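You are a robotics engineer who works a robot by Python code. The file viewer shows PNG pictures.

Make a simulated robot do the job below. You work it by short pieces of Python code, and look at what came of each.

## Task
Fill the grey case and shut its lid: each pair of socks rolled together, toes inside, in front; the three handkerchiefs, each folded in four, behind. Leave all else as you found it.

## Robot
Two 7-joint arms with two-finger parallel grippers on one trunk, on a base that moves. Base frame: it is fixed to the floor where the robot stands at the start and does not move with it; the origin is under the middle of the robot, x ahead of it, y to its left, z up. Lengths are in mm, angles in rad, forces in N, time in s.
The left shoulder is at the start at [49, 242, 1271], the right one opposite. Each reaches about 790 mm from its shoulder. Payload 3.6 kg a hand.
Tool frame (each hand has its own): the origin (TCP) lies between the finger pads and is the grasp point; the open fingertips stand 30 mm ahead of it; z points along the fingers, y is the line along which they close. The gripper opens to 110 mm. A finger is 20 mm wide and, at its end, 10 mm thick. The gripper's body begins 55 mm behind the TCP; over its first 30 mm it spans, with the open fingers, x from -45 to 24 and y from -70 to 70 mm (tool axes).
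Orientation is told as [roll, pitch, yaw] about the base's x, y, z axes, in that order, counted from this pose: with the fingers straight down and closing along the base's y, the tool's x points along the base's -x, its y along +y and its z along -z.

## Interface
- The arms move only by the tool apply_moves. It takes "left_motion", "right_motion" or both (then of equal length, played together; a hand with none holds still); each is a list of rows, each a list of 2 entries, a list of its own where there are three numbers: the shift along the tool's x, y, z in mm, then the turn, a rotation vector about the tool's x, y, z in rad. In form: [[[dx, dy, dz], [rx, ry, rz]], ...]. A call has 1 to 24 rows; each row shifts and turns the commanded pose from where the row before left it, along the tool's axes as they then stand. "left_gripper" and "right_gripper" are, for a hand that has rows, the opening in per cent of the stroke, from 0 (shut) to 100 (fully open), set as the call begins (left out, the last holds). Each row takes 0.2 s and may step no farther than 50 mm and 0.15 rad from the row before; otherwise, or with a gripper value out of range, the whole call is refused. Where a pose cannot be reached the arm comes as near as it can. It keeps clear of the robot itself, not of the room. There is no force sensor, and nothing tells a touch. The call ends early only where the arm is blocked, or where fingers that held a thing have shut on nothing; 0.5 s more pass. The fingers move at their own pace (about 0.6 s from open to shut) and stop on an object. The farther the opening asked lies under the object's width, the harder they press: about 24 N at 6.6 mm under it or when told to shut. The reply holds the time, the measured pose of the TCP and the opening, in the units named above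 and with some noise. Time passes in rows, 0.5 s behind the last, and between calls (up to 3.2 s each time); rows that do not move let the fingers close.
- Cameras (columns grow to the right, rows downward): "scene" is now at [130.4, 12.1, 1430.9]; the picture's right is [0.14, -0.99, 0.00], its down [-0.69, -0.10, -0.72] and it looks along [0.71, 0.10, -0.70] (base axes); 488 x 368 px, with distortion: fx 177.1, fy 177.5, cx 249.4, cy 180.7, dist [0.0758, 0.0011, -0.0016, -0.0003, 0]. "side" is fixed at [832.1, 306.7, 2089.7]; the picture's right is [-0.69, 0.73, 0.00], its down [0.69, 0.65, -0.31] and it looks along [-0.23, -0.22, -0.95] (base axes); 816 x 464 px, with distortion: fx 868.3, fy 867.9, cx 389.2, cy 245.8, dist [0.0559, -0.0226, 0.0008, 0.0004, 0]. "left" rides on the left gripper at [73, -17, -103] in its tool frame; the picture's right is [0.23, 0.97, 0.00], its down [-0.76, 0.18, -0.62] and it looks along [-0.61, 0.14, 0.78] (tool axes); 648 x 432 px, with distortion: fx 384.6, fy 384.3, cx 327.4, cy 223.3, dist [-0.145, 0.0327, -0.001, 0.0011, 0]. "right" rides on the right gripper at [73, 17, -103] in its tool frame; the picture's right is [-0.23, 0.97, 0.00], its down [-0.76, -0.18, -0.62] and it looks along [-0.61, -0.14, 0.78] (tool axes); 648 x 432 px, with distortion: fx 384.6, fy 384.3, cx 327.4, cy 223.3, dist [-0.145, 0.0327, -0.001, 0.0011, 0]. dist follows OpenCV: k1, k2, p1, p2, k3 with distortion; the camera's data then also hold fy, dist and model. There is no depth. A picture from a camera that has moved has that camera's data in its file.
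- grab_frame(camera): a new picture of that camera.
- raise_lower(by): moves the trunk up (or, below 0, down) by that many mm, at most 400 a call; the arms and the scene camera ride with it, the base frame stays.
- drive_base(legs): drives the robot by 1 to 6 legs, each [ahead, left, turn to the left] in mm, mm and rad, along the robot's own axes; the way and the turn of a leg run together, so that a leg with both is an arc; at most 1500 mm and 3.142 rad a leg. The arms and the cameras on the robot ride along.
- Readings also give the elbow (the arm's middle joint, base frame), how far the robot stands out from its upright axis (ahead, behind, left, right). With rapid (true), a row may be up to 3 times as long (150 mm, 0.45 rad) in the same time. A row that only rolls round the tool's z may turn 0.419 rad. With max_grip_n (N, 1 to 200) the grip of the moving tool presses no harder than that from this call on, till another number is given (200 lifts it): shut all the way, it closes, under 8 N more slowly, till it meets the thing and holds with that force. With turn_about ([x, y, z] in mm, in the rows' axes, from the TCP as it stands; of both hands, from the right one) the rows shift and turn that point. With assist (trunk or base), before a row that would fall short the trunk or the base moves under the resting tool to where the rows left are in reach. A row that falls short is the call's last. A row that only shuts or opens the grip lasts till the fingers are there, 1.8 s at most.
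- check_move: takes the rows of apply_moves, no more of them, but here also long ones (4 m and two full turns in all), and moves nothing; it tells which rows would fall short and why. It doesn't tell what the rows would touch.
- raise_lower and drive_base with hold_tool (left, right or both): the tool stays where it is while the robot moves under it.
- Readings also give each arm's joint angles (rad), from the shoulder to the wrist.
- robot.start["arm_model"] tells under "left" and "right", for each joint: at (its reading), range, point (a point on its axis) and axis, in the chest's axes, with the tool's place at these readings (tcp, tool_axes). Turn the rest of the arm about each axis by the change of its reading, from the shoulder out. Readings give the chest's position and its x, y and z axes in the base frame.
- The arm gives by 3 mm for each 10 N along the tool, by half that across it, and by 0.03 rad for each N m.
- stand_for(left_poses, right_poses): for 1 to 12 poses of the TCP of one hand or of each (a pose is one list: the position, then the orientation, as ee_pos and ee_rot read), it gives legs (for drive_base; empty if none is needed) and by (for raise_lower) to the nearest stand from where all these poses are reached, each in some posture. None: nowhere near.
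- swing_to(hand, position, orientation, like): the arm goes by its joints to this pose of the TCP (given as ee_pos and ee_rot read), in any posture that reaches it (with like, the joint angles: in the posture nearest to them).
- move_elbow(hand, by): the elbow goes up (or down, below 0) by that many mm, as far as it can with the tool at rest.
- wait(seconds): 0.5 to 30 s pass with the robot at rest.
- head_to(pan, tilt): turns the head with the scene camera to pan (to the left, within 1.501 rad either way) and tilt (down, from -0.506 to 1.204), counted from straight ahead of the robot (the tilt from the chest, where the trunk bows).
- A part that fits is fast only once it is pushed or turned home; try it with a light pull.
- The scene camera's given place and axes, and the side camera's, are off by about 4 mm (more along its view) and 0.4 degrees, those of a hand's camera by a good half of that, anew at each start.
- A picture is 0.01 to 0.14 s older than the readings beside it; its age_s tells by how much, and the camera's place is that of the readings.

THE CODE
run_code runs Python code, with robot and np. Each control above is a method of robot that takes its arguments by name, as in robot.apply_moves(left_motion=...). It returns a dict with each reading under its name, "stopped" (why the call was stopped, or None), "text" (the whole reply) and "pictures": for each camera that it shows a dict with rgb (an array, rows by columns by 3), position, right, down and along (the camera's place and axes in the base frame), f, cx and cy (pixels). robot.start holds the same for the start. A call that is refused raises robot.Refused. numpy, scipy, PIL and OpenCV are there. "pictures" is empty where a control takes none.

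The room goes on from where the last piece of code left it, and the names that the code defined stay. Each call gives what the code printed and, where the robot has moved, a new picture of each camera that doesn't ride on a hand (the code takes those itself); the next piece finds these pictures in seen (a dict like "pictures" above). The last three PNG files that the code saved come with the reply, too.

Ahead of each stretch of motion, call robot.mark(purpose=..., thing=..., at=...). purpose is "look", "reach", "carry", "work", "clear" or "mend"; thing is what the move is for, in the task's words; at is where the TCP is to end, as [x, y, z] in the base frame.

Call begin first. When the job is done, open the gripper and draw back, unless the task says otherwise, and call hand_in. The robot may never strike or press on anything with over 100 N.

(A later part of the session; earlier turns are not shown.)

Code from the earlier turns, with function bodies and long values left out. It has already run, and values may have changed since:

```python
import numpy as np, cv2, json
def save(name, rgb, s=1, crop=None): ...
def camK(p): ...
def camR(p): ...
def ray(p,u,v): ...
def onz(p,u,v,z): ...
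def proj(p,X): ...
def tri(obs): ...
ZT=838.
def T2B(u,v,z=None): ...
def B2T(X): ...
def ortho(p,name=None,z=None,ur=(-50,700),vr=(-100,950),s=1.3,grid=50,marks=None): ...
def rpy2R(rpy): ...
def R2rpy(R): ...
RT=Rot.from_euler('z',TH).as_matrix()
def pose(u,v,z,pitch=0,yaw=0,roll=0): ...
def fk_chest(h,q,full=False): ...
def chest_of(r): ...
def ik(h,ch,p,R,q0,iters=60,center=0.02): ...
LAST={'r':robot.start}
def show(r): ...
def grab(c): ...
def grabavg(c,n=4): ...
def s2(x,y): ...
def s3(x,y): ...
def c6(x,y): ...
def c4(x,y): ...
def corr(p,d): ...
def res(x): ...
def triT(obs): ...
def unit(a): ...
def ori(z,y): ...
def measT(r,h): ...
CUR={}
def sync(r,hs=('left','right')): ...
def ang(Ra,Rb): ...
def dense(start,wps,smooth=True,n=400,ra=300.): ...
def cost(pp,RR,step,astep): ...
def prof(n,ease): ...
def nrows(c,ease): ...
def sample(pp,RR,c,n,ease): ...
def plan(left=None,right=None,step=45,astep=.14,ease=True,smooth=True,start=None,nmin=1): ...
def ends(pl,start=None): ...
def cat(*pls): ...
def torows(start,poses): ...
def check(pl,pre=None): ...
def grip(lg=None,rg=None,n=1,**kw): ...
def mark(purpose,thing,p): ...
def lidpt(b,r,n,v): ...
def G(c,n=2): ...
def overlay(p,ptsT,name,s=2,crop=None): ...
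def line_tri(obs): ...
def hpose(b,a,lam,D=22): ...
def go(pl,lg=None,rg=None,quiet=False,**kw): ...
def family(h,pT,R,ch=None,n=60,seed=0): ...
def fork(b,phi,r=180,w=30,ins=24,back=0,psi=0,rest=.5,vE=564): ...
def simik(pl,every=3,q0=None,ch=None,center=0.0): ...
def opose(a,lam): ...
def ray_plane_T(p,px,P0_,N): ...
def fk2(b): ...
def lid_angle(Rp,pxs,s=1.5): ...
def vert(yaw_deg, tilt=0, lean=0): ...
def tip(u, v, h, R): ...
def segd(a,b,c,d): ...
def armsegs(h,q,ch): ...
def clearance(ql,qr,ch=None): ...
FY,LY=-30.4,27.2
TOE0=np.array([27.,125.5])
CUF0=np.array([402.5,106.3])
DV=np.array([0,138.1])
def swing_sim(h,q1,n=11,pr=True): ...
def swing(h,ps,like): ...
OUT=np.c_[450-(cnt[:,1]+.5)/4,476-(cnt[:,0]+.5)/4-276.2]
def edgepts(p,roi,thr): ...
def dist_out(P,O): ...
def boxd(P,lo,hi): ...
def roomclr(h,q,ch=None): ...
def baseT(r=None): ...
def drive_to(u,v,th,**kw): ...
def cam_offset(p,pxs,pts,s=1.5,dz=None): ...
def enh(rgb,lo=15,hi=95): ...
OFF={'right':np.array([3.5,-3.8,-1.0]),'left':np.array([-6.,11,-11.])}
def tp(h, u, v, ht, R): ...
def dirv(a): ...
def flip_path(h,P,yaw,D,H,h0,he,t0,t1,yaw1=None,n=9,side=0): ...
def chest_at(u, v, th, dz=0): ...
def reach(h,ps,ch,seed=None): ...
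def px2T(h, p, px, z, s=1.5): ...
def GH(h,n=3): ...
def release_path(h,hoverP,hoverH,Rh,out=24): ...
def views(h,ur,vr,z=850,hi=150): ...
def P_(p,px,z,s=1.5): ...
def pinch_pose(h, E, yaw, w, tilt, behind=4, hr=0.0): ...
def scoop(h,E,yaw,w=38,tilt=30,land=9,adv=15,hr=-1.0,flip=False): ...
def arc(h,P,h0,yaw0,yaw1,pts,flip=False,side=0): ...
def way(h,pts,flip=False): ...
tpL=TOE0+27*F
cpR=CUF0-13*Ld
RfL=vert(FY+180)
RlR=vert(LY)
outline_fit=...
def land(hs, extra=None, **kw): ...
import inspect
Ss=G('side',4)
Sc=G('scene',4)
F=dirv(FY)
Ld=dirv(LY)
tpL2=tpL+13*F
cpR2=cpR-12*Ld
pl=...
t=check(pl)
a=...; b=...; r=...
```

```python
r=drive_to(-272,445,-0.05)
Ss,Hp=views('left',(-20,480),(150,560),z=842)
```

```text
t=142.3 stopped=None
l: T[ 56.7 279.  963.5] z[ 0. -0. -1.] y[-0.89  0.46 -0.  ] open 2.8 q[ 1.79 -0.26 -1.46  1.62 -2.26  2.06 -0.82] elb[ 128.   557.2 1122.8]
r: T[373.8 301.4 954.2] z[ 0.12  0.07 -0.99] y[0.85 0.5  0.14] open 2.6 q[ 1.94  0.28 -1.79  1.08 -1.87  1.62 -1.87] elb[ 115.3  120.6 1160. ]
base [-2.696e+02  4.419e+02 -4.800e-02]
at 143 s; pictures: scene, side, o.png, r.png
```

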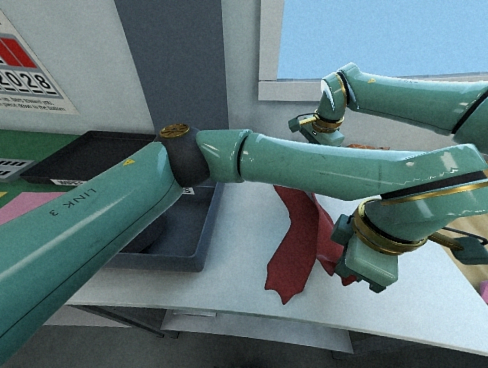

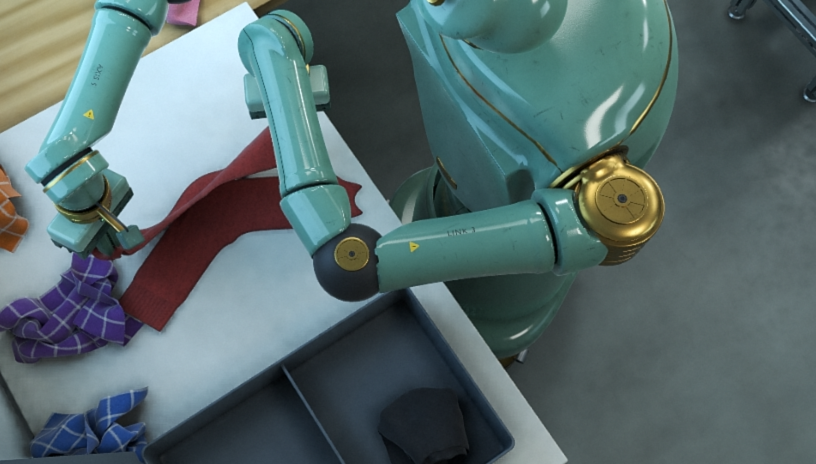

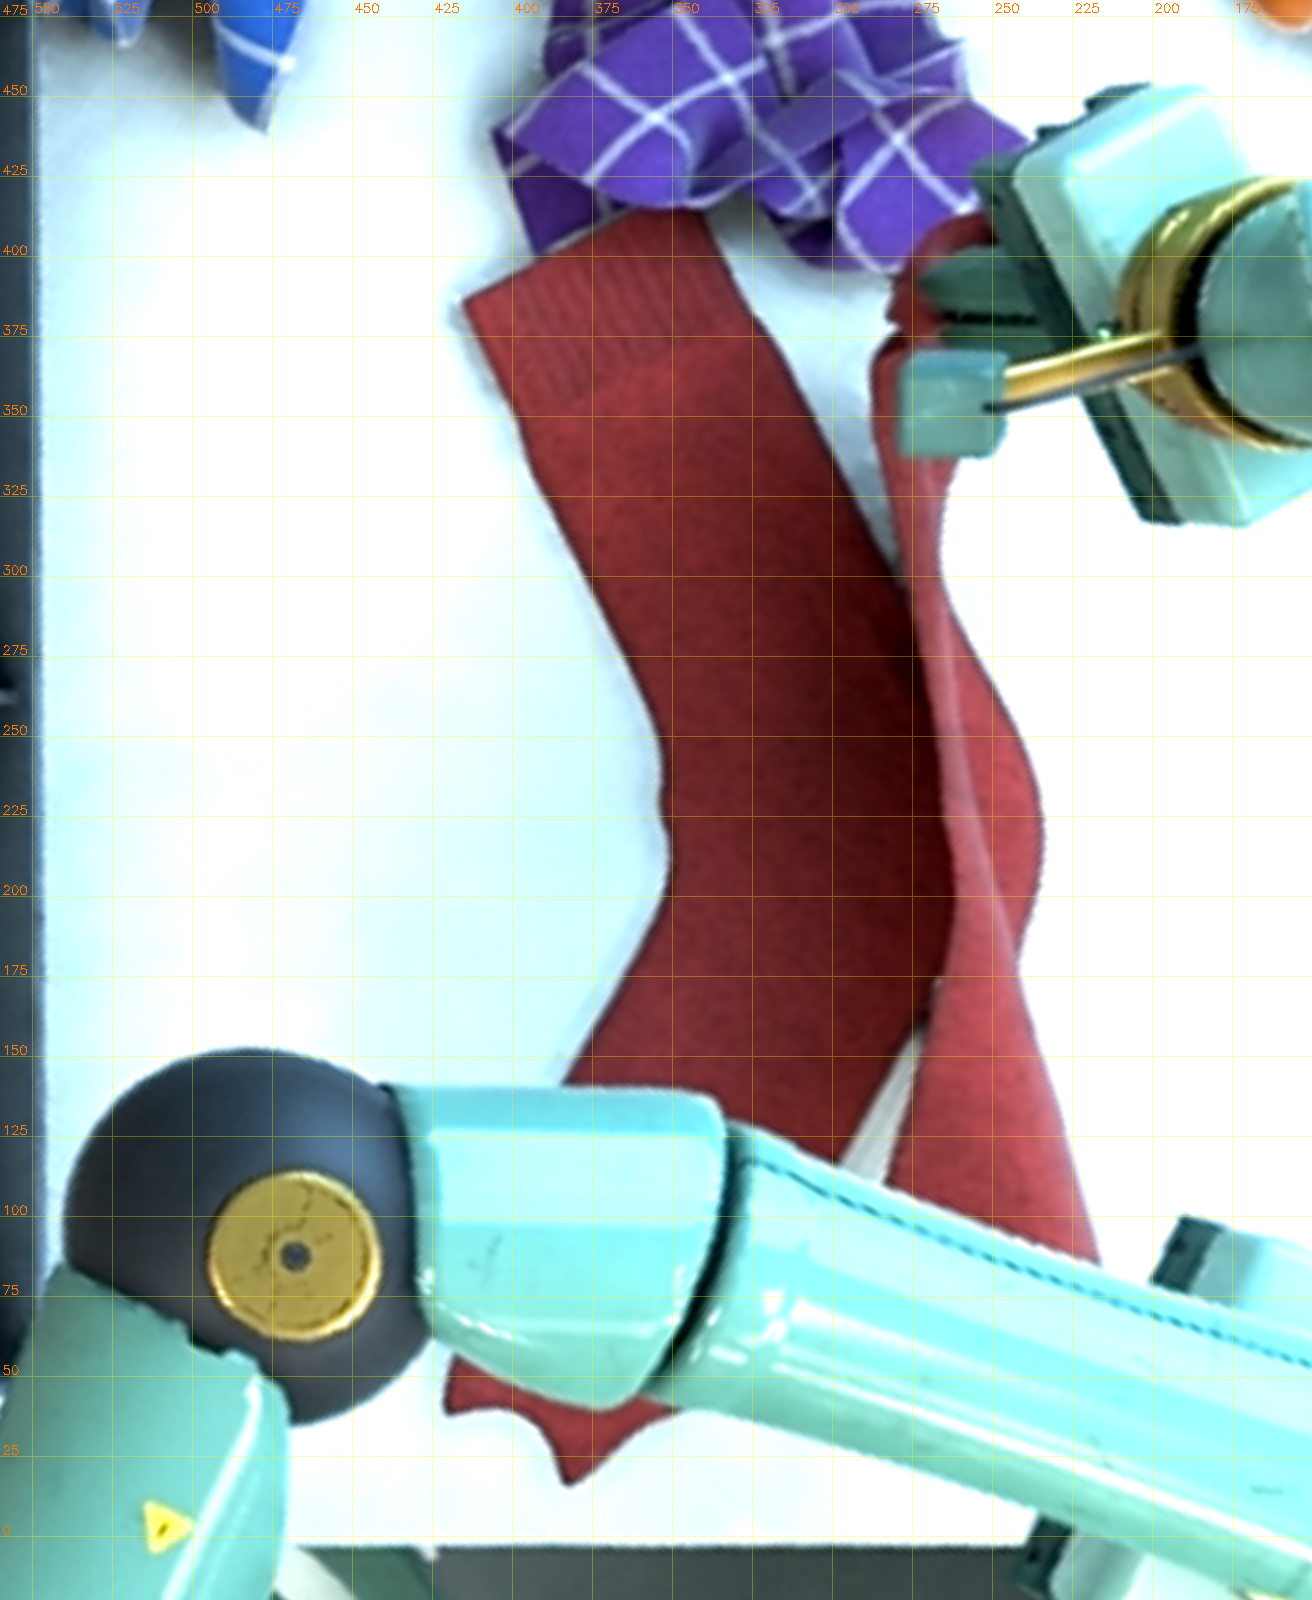

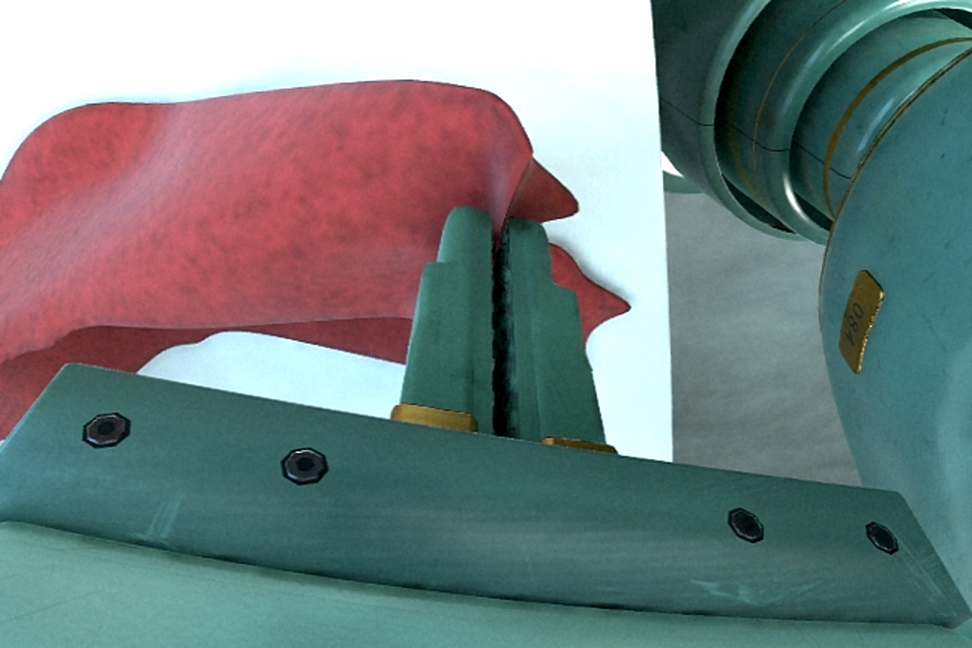

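```python
S=276.2
pts=[(S-60,84),(S-35,66),(S-14,38),(S-2,14),(S,6)]
pl=plan(left=[tp('left',*(tpL2+[0,s]),h+1,RfL) for s,h in pts],right=[tp('right',*(cpR2+[0,s+(5 if h>60 else 0)]),h+3,vert(LY,12)) for s,h in pts],step=30)
t=check(pl)
if 'every row' in t:
    r=go(pl)
    Ss=G('side',4);ortho(Ss,'o.png',z=842,ur=(-20,480),vr=(200,500),s=2.4,grid=25)
    a=GH('left',2);b=GH('right',2);save('h.png',np.hstack([a['rgb'],b['rgb']]),1.2)
    save('c.png',G('scene',3)['rgb'],2.5)
```

```text
check: every row is in reach
t=144.2 stopped=None
l: T[ 55.8 367.8 884.5] z[-0.  0. -1.] y[-0.86  0.5   0.  ] open 2.8 q[ 1.63  0.03 -1.59  1.97 -2.37  1.96 -0.75] elb[ 146.4  642.1 1068.9]
r: T[371.4 370.6 877.3] z[ 0.19  0.1  -0.98] y[0.87 0.45 0.21] open 2.6 q[ 1.78  0.16 -1.77  1.06 -1.96  1.41 -1.58] elb[ 125.2  159.3 1111.8]
at 144 s; pictures: scene, side, o.png, h.png, c.png
```

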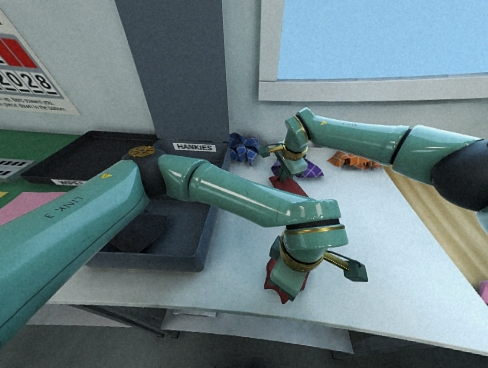

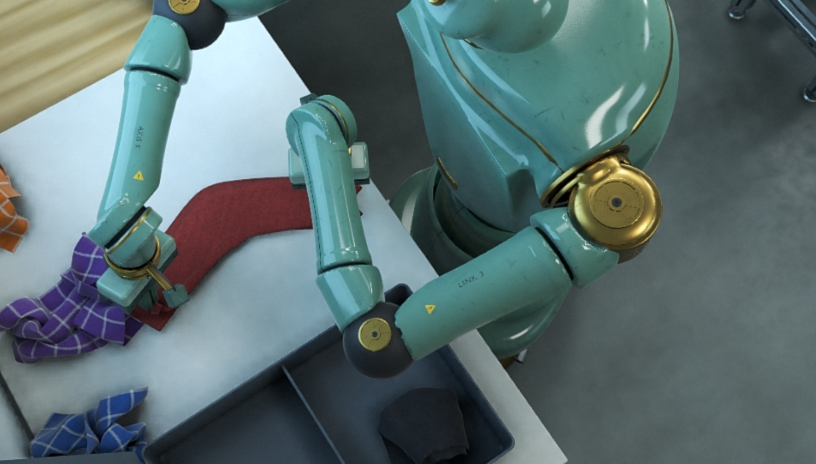

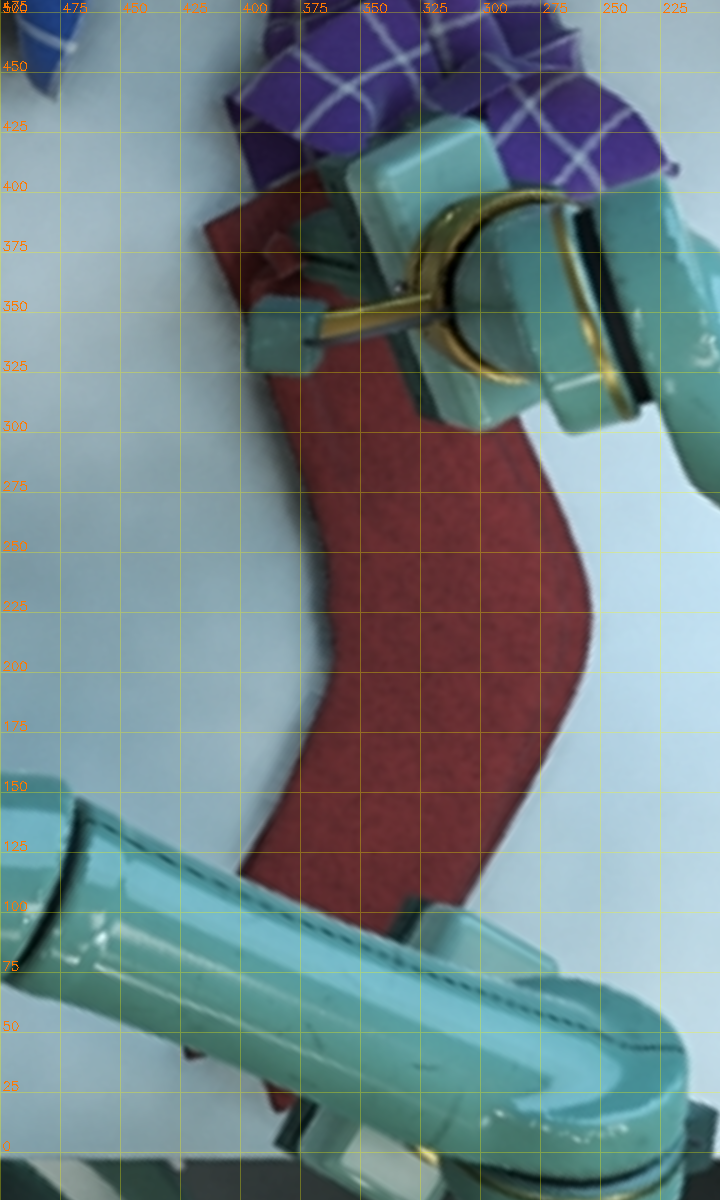

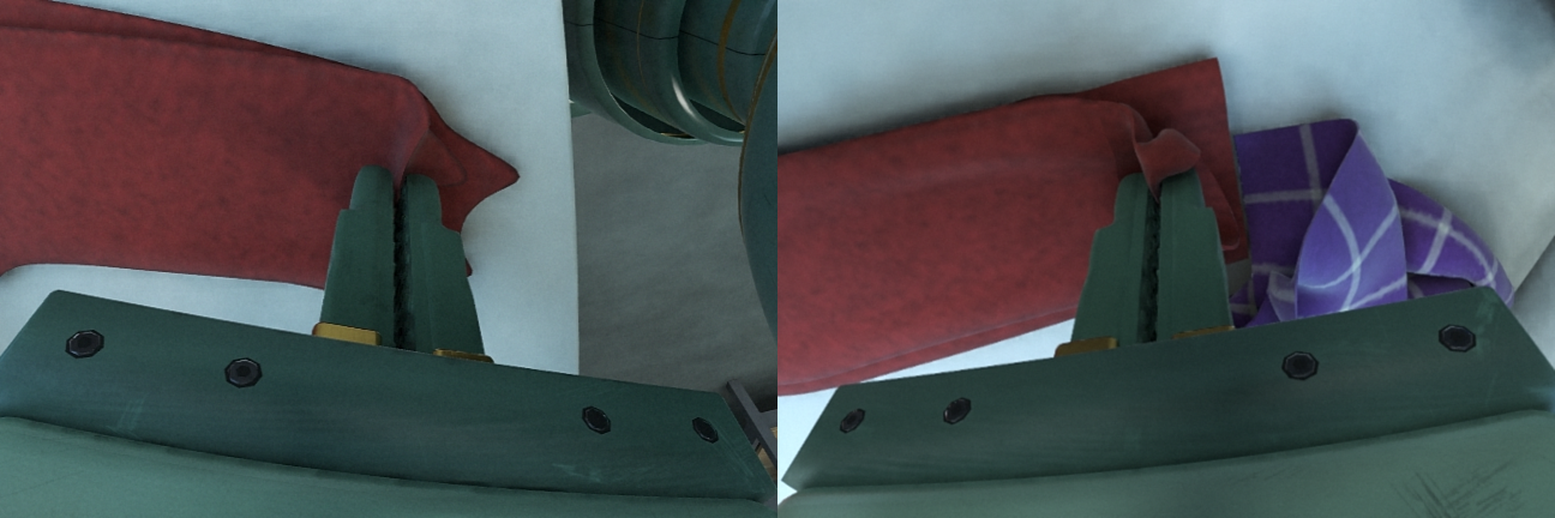

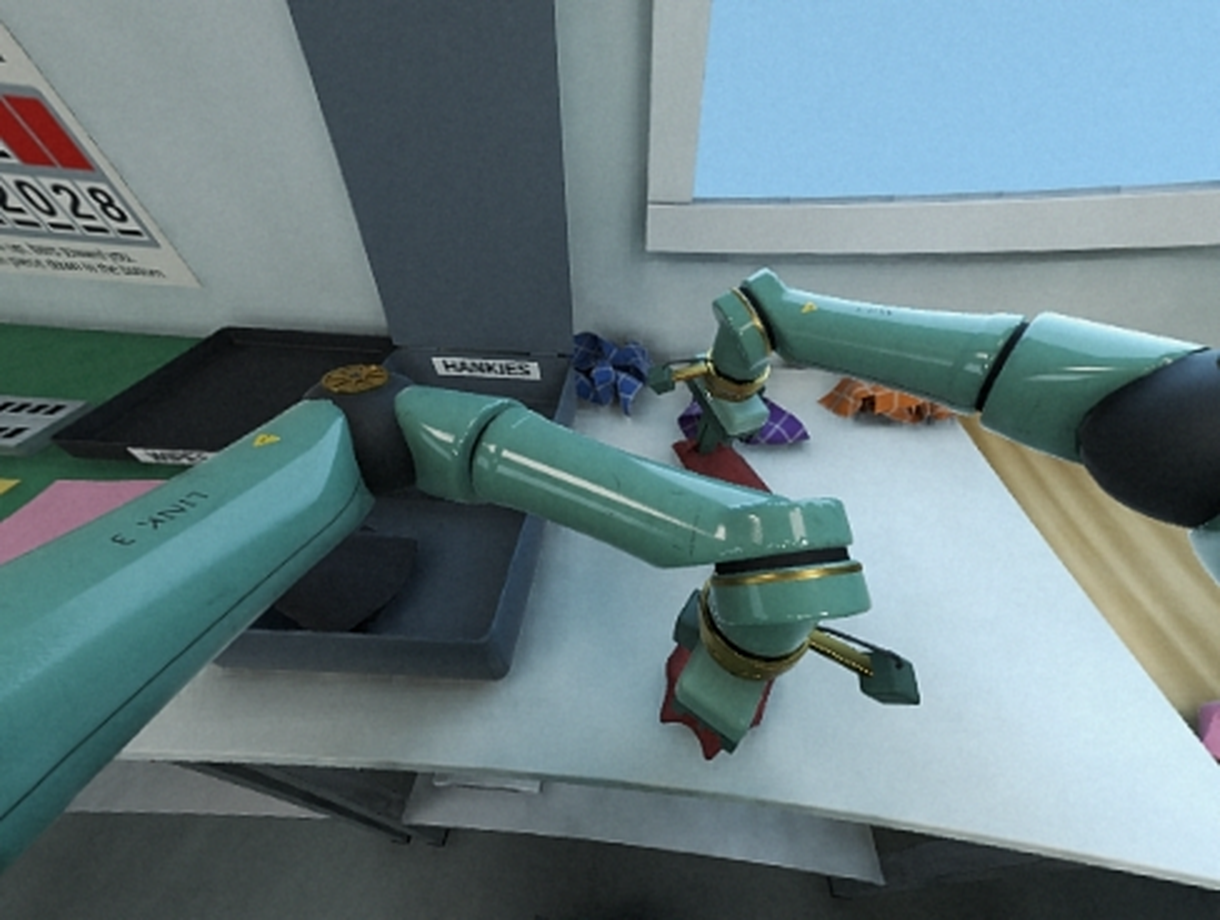

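```python
TOE=TOE0+2*DV
mark('clear','red sock',[40,650,ZT+190])
pL=tpL2+[0,S];pR=cpR2+[0,S]
a=plan(left=[tp('left',*(pL-9*F),9,RfL)],right=[tp('right',*(pR+8*Ld),11,vert(LY,12))],nmin=1,ease=False)
print(len(a['left']))
e=ends(a)
hov=TOE+32*F+[45,0]
b=plan(left=[tp('left',*(pL-10*F),50,RfL),tp('left',55,470,135,vert(FY+190)),tp('left',50,650,165,vert(180))],
       right=[tp('right',*(pR+6*Ld),50,vert(LY,10)),tp('right',300,340,90,vert(10,4)),tp('right',*hov,75,vert(FY,2))],step=45,start=e)
pl=cat(a,b);t=check(pl)
r=LAST['r'];ch=chest_of(r);ql=np.array(r['left_joint angles']);qr=np.array(r['right_joint angles'])
for i in range(len(pl['left'])):
    ql=ik('left',ch,T2B(*pl['left'][i][0]),RT@pl['left'][i][1],ql,iters=25,center=0)[0];qr=ik('right',ch,T2B(*pl['right'][i][0]),RT@pl['right'][i][1],qr,iters=25,center=0)[0]
    print(i,round(clearance(ql,qr)),end=' | ')
print(ql.round(2),qr.round(2))
```

```text
1
check: left hand would fall short: row 11 (row 11: joint 4 at its end (1 is at the shoulder); short by 10.0 mm and 0.017 rad; the last pose is in reach with the trunk moved by -50.0 mm; with assist the robot looks for a place from which the rows are in reach)
0 83 | 1 80 | 2 88 | 3 127 | 4 129 | 5 114 | 6 107 | 7 108 | 8 114 | 9 122 | 10 127 | [ 1.83  0.97 -1.08  2.49 -1.97  2.34 -0.76] [ 1.91  0.34 -1.63  2.14 -2.09  1.83  0.13]
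at 144 s; pictures: scene, side
```

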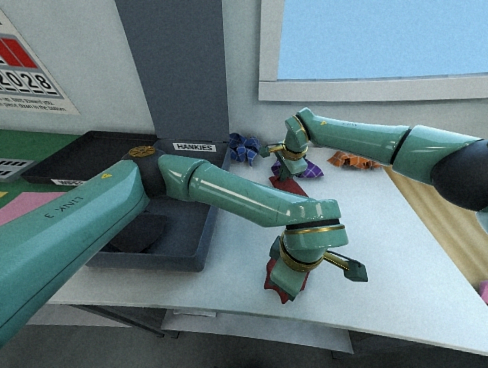

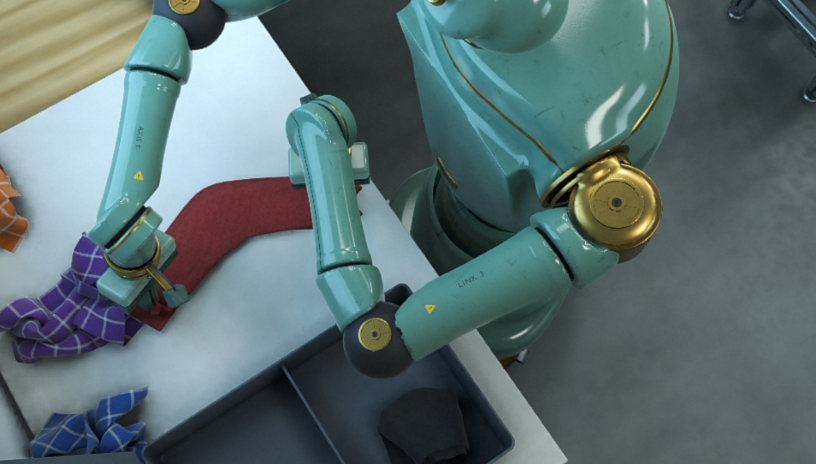

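```python
b=plan(left=[tp('left',*(pL-10*F),50,RfL),tp('left',70,475,135,vert(FY+190)),tp('left',115,670,160,vert(180))],
       right=[tp('right',*(pR+6*Ld),50,vert(LY,10)),tp('right',300,340,90,vert(10,4)),tp('right',*hov,75,vert(FY,2))],step=45,start=e)
pl=cat(a,b);t=check(pl)
if 'every row' in t:
    mark('clear','red sock',[115,670,ZT+190])
    go(pl,lg=30,rg=30)
    drive_to(-315,445,-0.048)
    Ss,Hp=views('right',(-20,480),(200,520),z=842)
```

```text
check: every row is in reach
t=147.1 stopped=None
l: T[ 109.5  655.5 1037.9] z[-0.  0. -1.] y[-1.  0.  0.] open 29.8 q[ 1.91  1.03 -1.26  2.33 -2.08  2.3  -1.01] elb[  34.1  923.4 1147.9]
r: T[ 95.1 388.9 944.2] z[ 0.03 -0.02 -1.  ] y[ 0.86 -0.5   0.04] open 29.6 q[ 1.91  0.34 -1.62  2.15 -2.09  1.84  0.13] elb[ 111.9  104.2 1152.1]
t=148.5 stopped=None
l: T[  64.8  659.7 1037.7] z[-0.  0. -1.] y[-1. -0.  0.] open 29.8 q[ 1.91  1.03 -1.27  2.33 -2.08  2.3  -1.01] elb[ -12.1  926.5 1148. ]
r: T[ 50.4 392.8 943.6] z[ 0.03 -0.02 -1.  ] y[ 0.86 -0.5   0.04] open 29.6 q[ 1.91  0.34 -1.62  2.15 -2.09  1.84  0.13] elb[  66.4  108.7 1152. ]
base [-3.143e+02  4.461e+02 -5.100e-02]
at 148 s; pictures: scene, side, o.png, r.png
```

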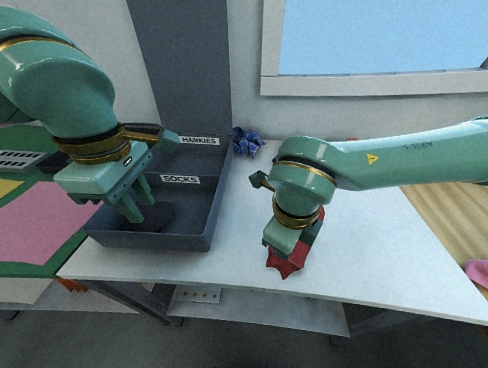

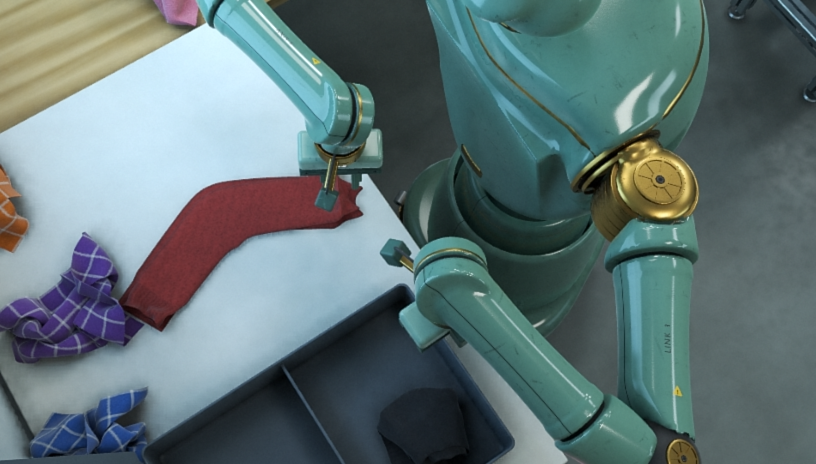

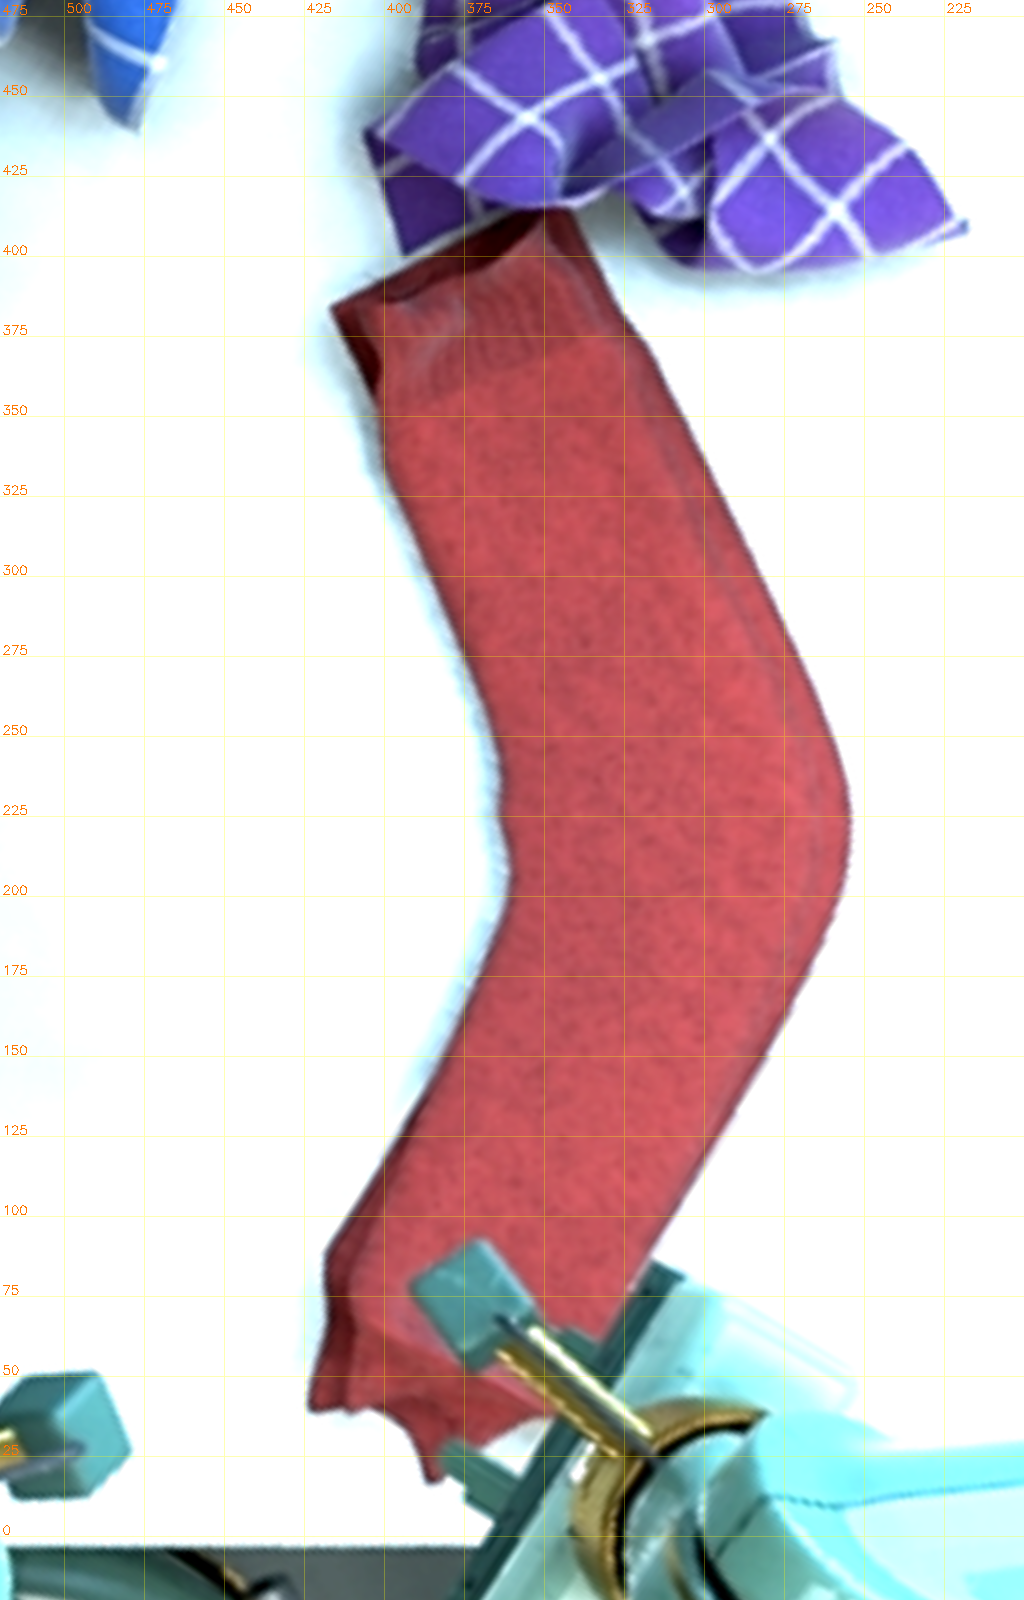

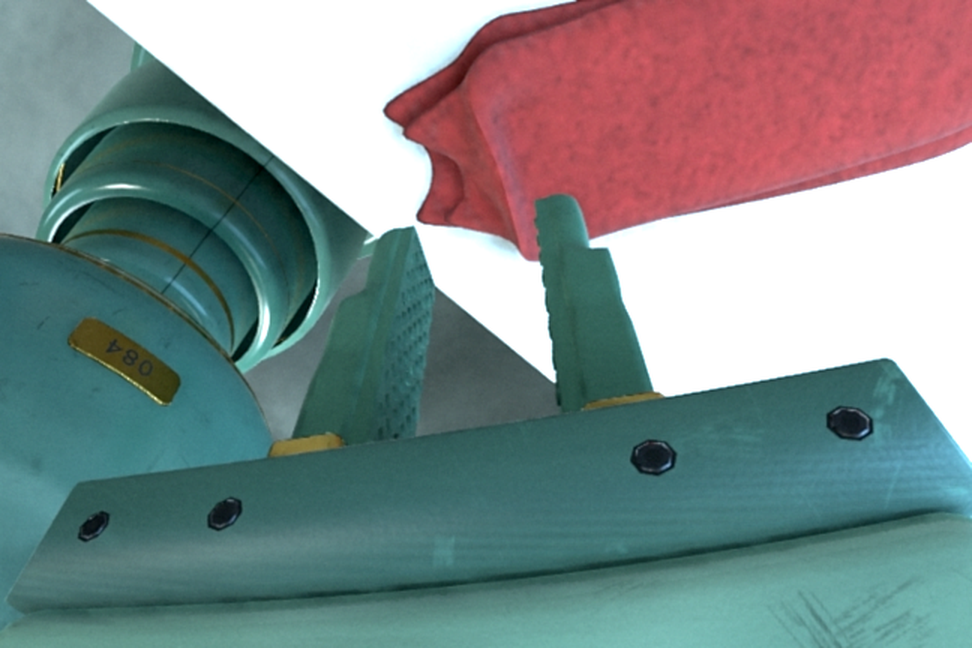

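```python
print(P_(Hp,(386,111),840),P_(Hp,(419,220),840),'expect (40,418) (18,381)')
P1=TOE+32*F;R1_=vert(FY,2)
mark('reach','red socks',[*P1,ZT+27])
d=land({'right':(P1,R1_,-2.8)},rg=44)
Hp=GH('right',3);save('r.png',enh(Hp['rgb'],12,190),1.5)
```

```text
[ 38.26824921 423.21008561 840.        ] [ 14.82237392 385.57407343 840.        ] expect (40,418) (18,381)
  dev right [-0.1  0.2  3.1] 0.005
press {'right': 3.1}
at 150 s; pictures: scene, side, r.png
```

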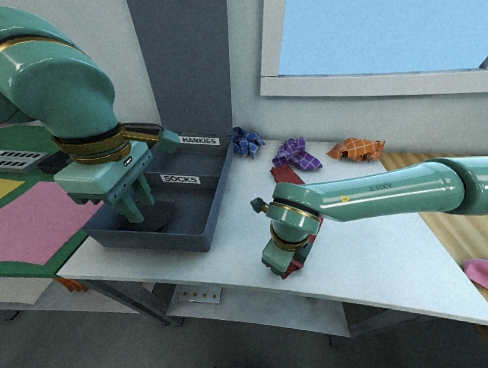

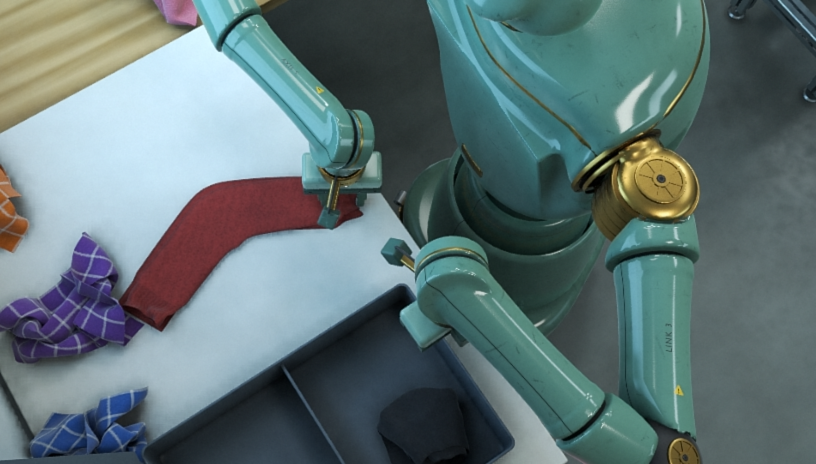

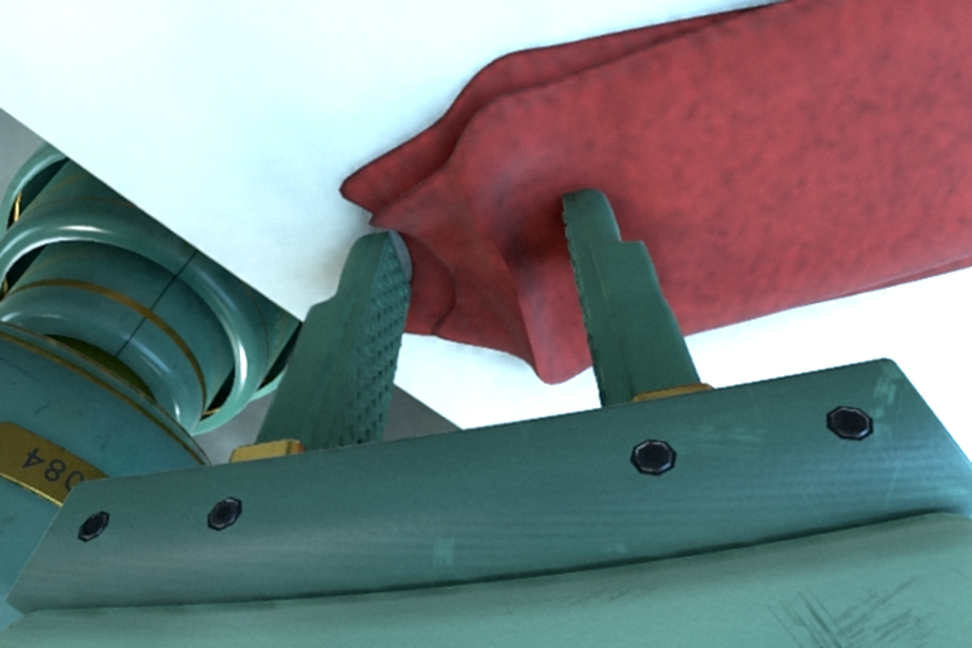

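```python
P1b=P1+15*F
r=go({'right':[tp('right',*P1b,-2.8,R1_)]*2},rg=0)
Hp=GH('right',3);save('r.png',enh(Hp['rgb'],12,190),1.5)
```

```text
t=150.6 stopped=None
l: T[  63.8  659.6 1038.1] z[-0.  0. -1.] y[-1. -0.  0.] open 29.8 q[ 1.91  1.03 -1.27  2.33 -2.08  2.3  -1.01] elb[ -11.1  926.8 1147.9]
r: T[ 63.6 382.3 869.7] z[ 0.03 -0.02 -1.  ] y[ 0.86 -0.51  0.04] open 14.2 q[ 1.78  0.36 -1.76  2.11 -2.24  1.72  0.14] elb[  66.3  101.6 1108.9]
  dev right [0.5 0.1 3.5] 0.005
at 151 s; pictures: scene, side, r.png
```

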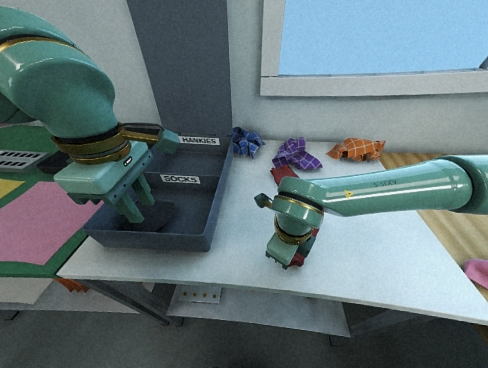

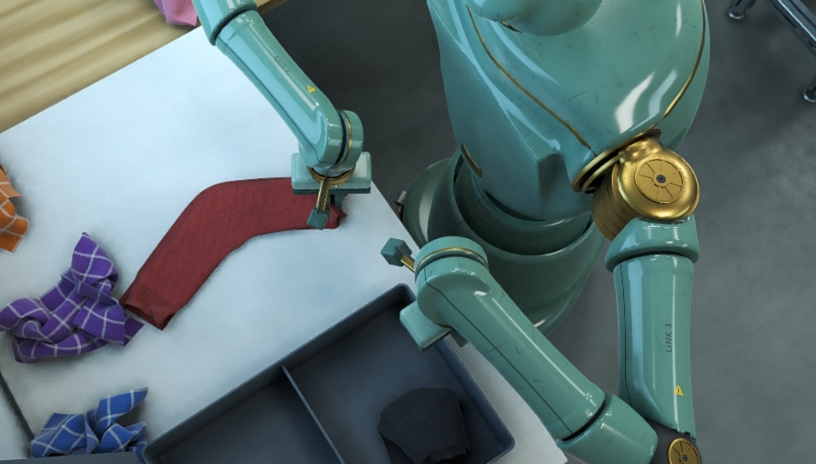

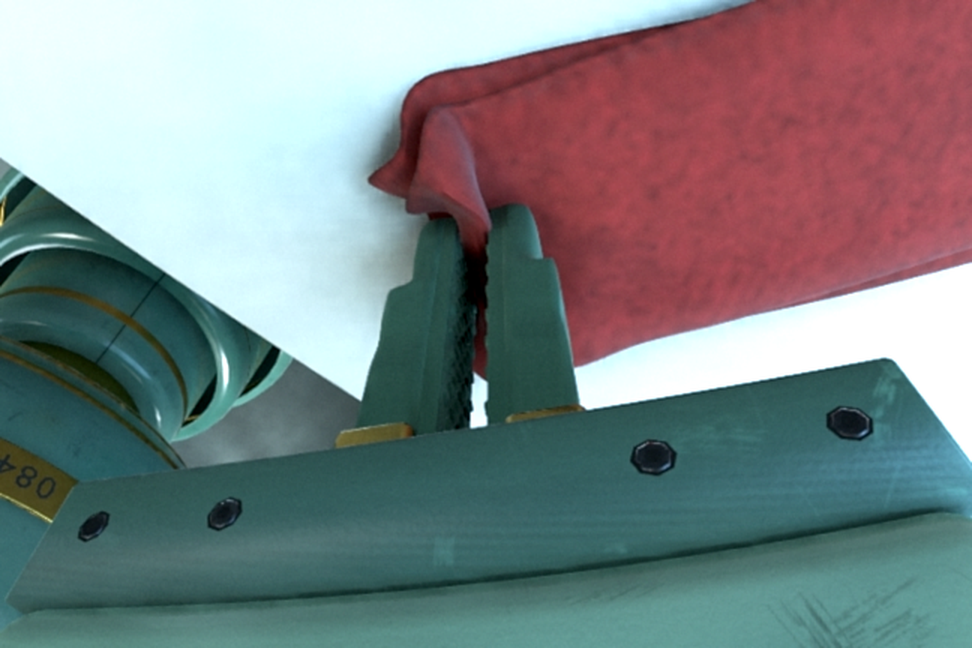

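```python
pl=plan(right=flip_path('right',P1b,FY,56,24,0,20,2,-48),step=22)
t=check(pl)
if 'every row' in t:
    mark('work','red socks',[*(P1b+56*F),ZT+40])
    r=go(pl)
    Ss,Hp=views('right',(-20,260),(240,480),z=845,hi=170)
```

```text
check: every row is in reach
t=152.8 stopped=None
l: T[  64.1  659.4 1038.1] z[-0.  0. -1.] y[-1. -0.  0.] open 29.8 q[ 1.91  1.03 -1.27  2.33 -2.08  2.3  -1.01] elb[ -11.1  926.8 1147.9]
r: T[131.2 342.1 879.8] z[-0.64  0.38 -0.67] y[ 0.58 -0.34 -0.74] open 3.8 q[ 1.59  0.47 -1.61  1.38 -1.52  1.92 -0.85] elb[  48.1   70.  1058.9]
at 153 s; pictures: scene, side, o.png, r.png
```

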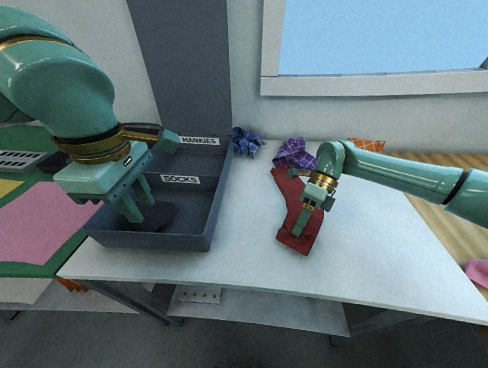

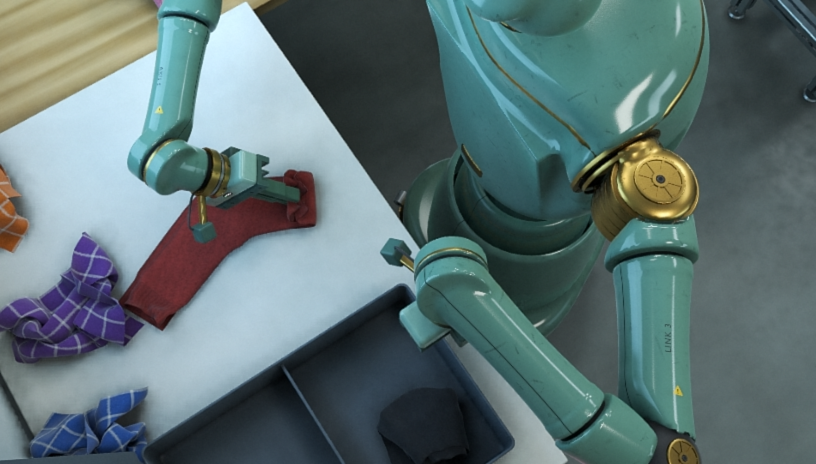

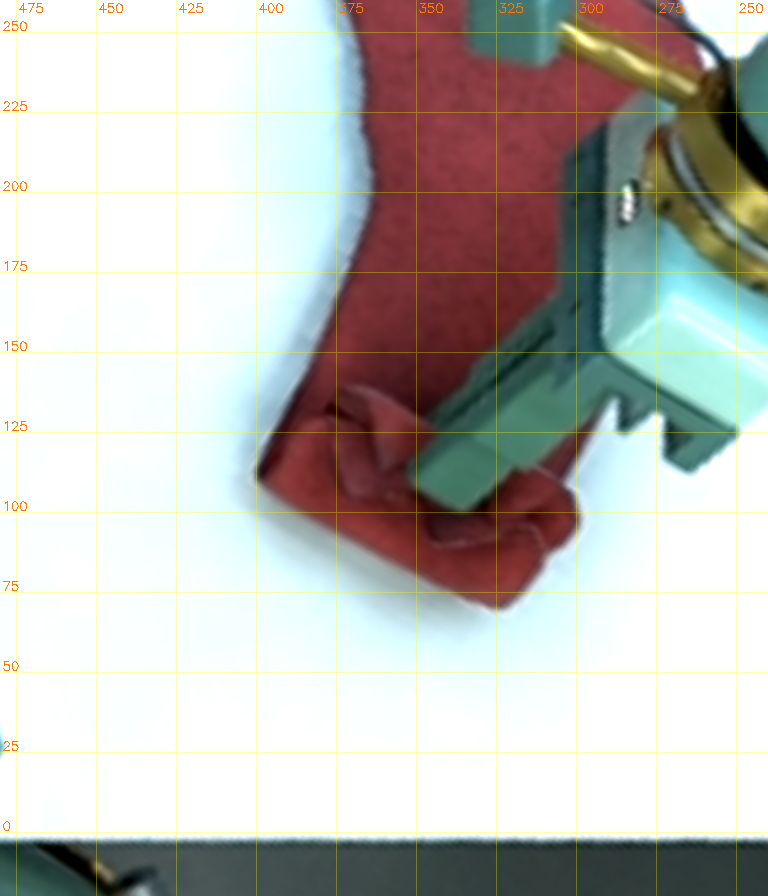

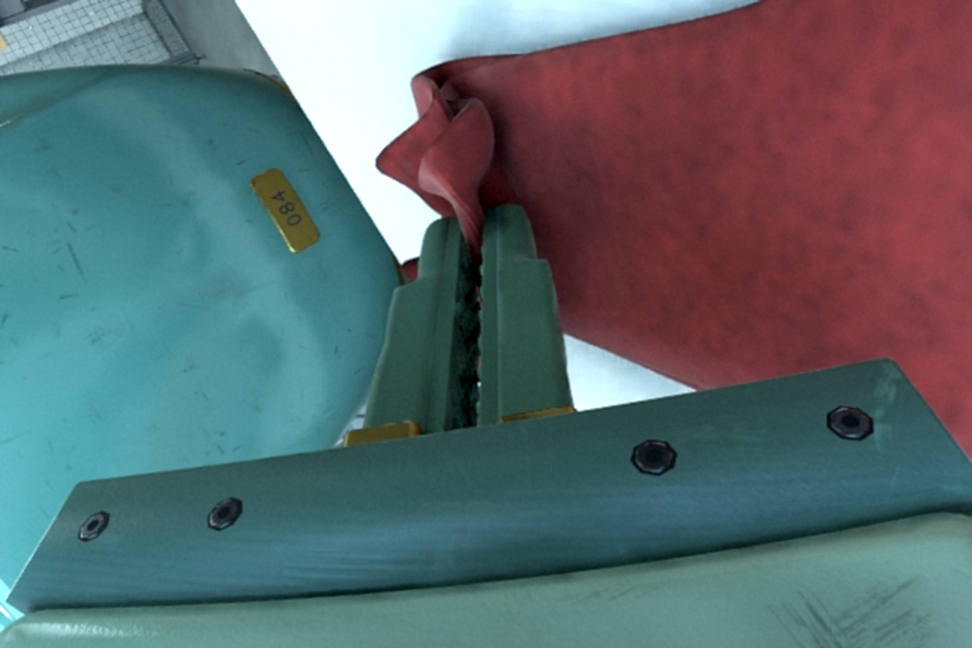

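```python
E=np.array([90.5,361.5])
pl=plan(right=release_path('right',E+4*F,58,vert(FY,22)),step=32)
t=check(pl)
if 'every row' in t:
    mark('work','red socks',[*(E+4*F),ZT+85])
    r=go(pl,rg=19)
    Ss,Hp=views('right',(-20,260),(240,480),z=848,hi=170)
```

```text
check: every row is in reach
t=155.5 stopped=None
l: T[  64.1  659.3 1038. ] z[-0.  0. -1.] y[-1. -0.  0.] open 29.8 q[ 1.91  1.03 -1.27  2.33 -2.08  2.3  -1.01] elb[ -11.1  926.8 1147.9]
r: T[ 80.9 368.8 924.9] z[ 0.33 -0.19 -0.93] y[ 0.8  -0.47  0.38] open 19.0 q[ 2.03  0.26 -1.83  2.21 -2.37  1.89  0.25] elb[  67.1  131.4 1184.1]
at 155 s; pictures: scene, side, o.png, r.png
```

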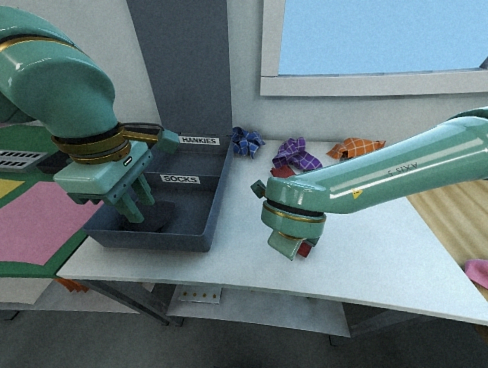

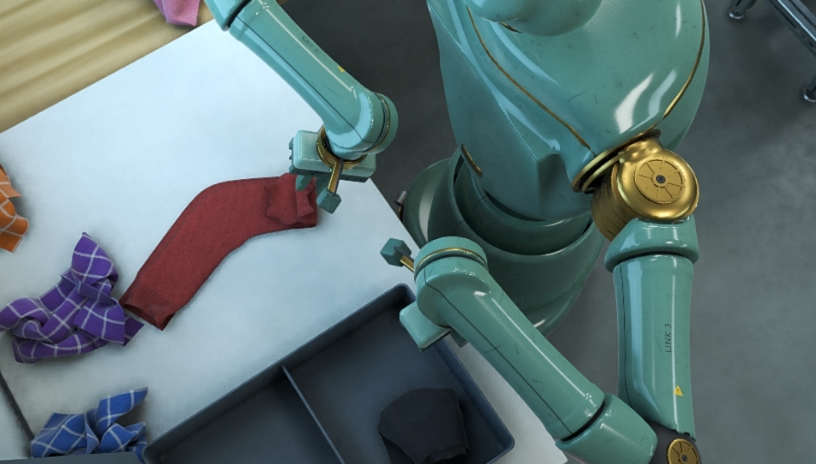

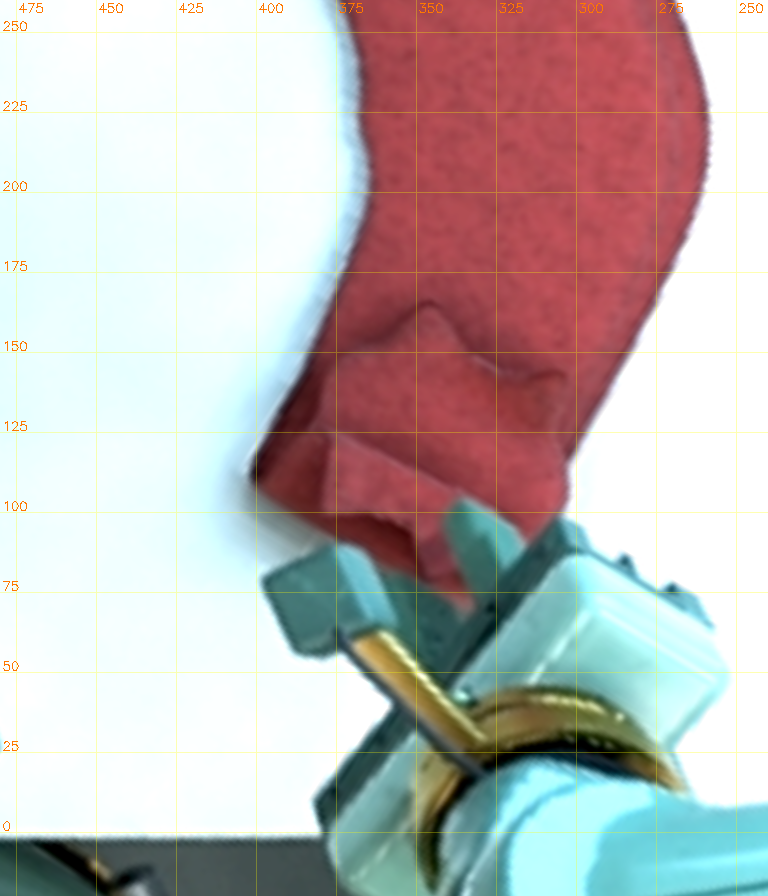

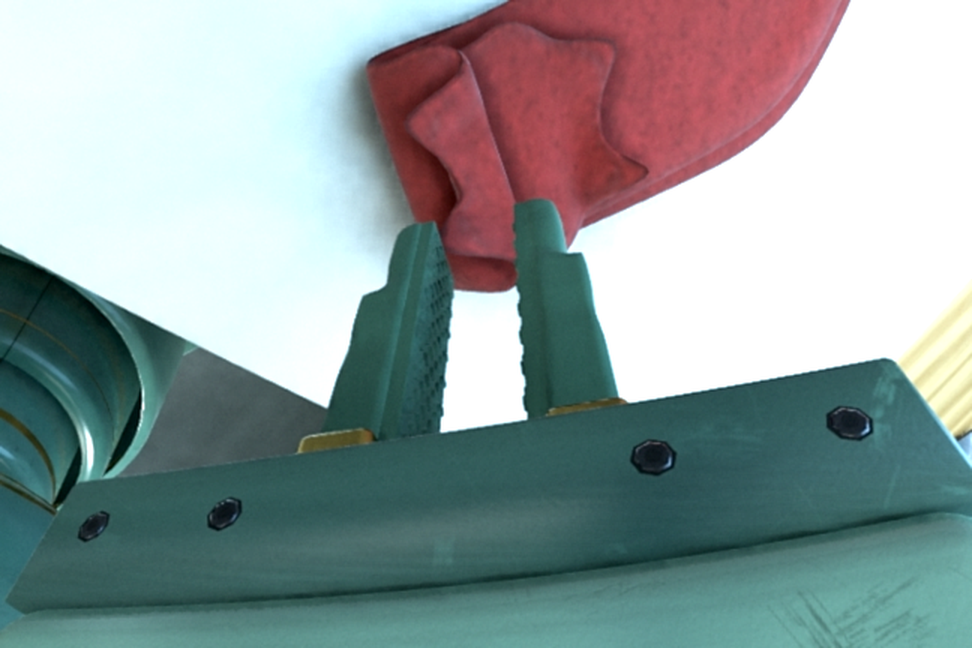

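```python
a_=P_(Hp,(368,63),847);b_=P_(Hp,(448,284),847);print(a_,b_,P_(Hp,(605,100),846))
E=((a_+b_)/2)[:2];dd=(a_-b_)[:2];print(E,np.degrees(np.arctan2(-dd[0],dd[1])))
E=np.array([89.5,362.5])
pl,P2,h2=scoop('right',E,-29,w=40,tilt=29,land=9,adv=17)
t=check(pl)
if 'every row' in t:
    mark('work','red socks',[*P2,ZT+h2+26])
    r=go(pl,rg=40)
    Hp=GH('right',3);save('r.png',enh(Hp['rgb'],12,190),1.5)
```

```text
[108.25849108 401.78525647 847.        ] [ 68.94749484 331.12147839 847.        ] [155.15240378 332.26727871 846.        ]
[ 88.60299296 366.45336743] -29.087643565444836
check: every row is in reach
t=157.0 stopped=None
l: T[  64.   659.5 1037.9] z[-0.  0. -1.] y[-1. -0.  0.] open 29.8 q[ 1.91  1.03 -1.27  2.33 -2.08  2.3  -1.01] elb[ -11.1  926.8 1147.9]
r: T[ 95.2 360.3 877.9] z[ 0.42 -0.23 -0.88] y[ 0.77 -0.43  0.48] open 39.8 q[ 1.98  0.2  -2.    2.19 -2.55  1.86  0.34] elb[  74.   149.6 1167. ]
at 157 s; pictures: scene, side, r.png
```

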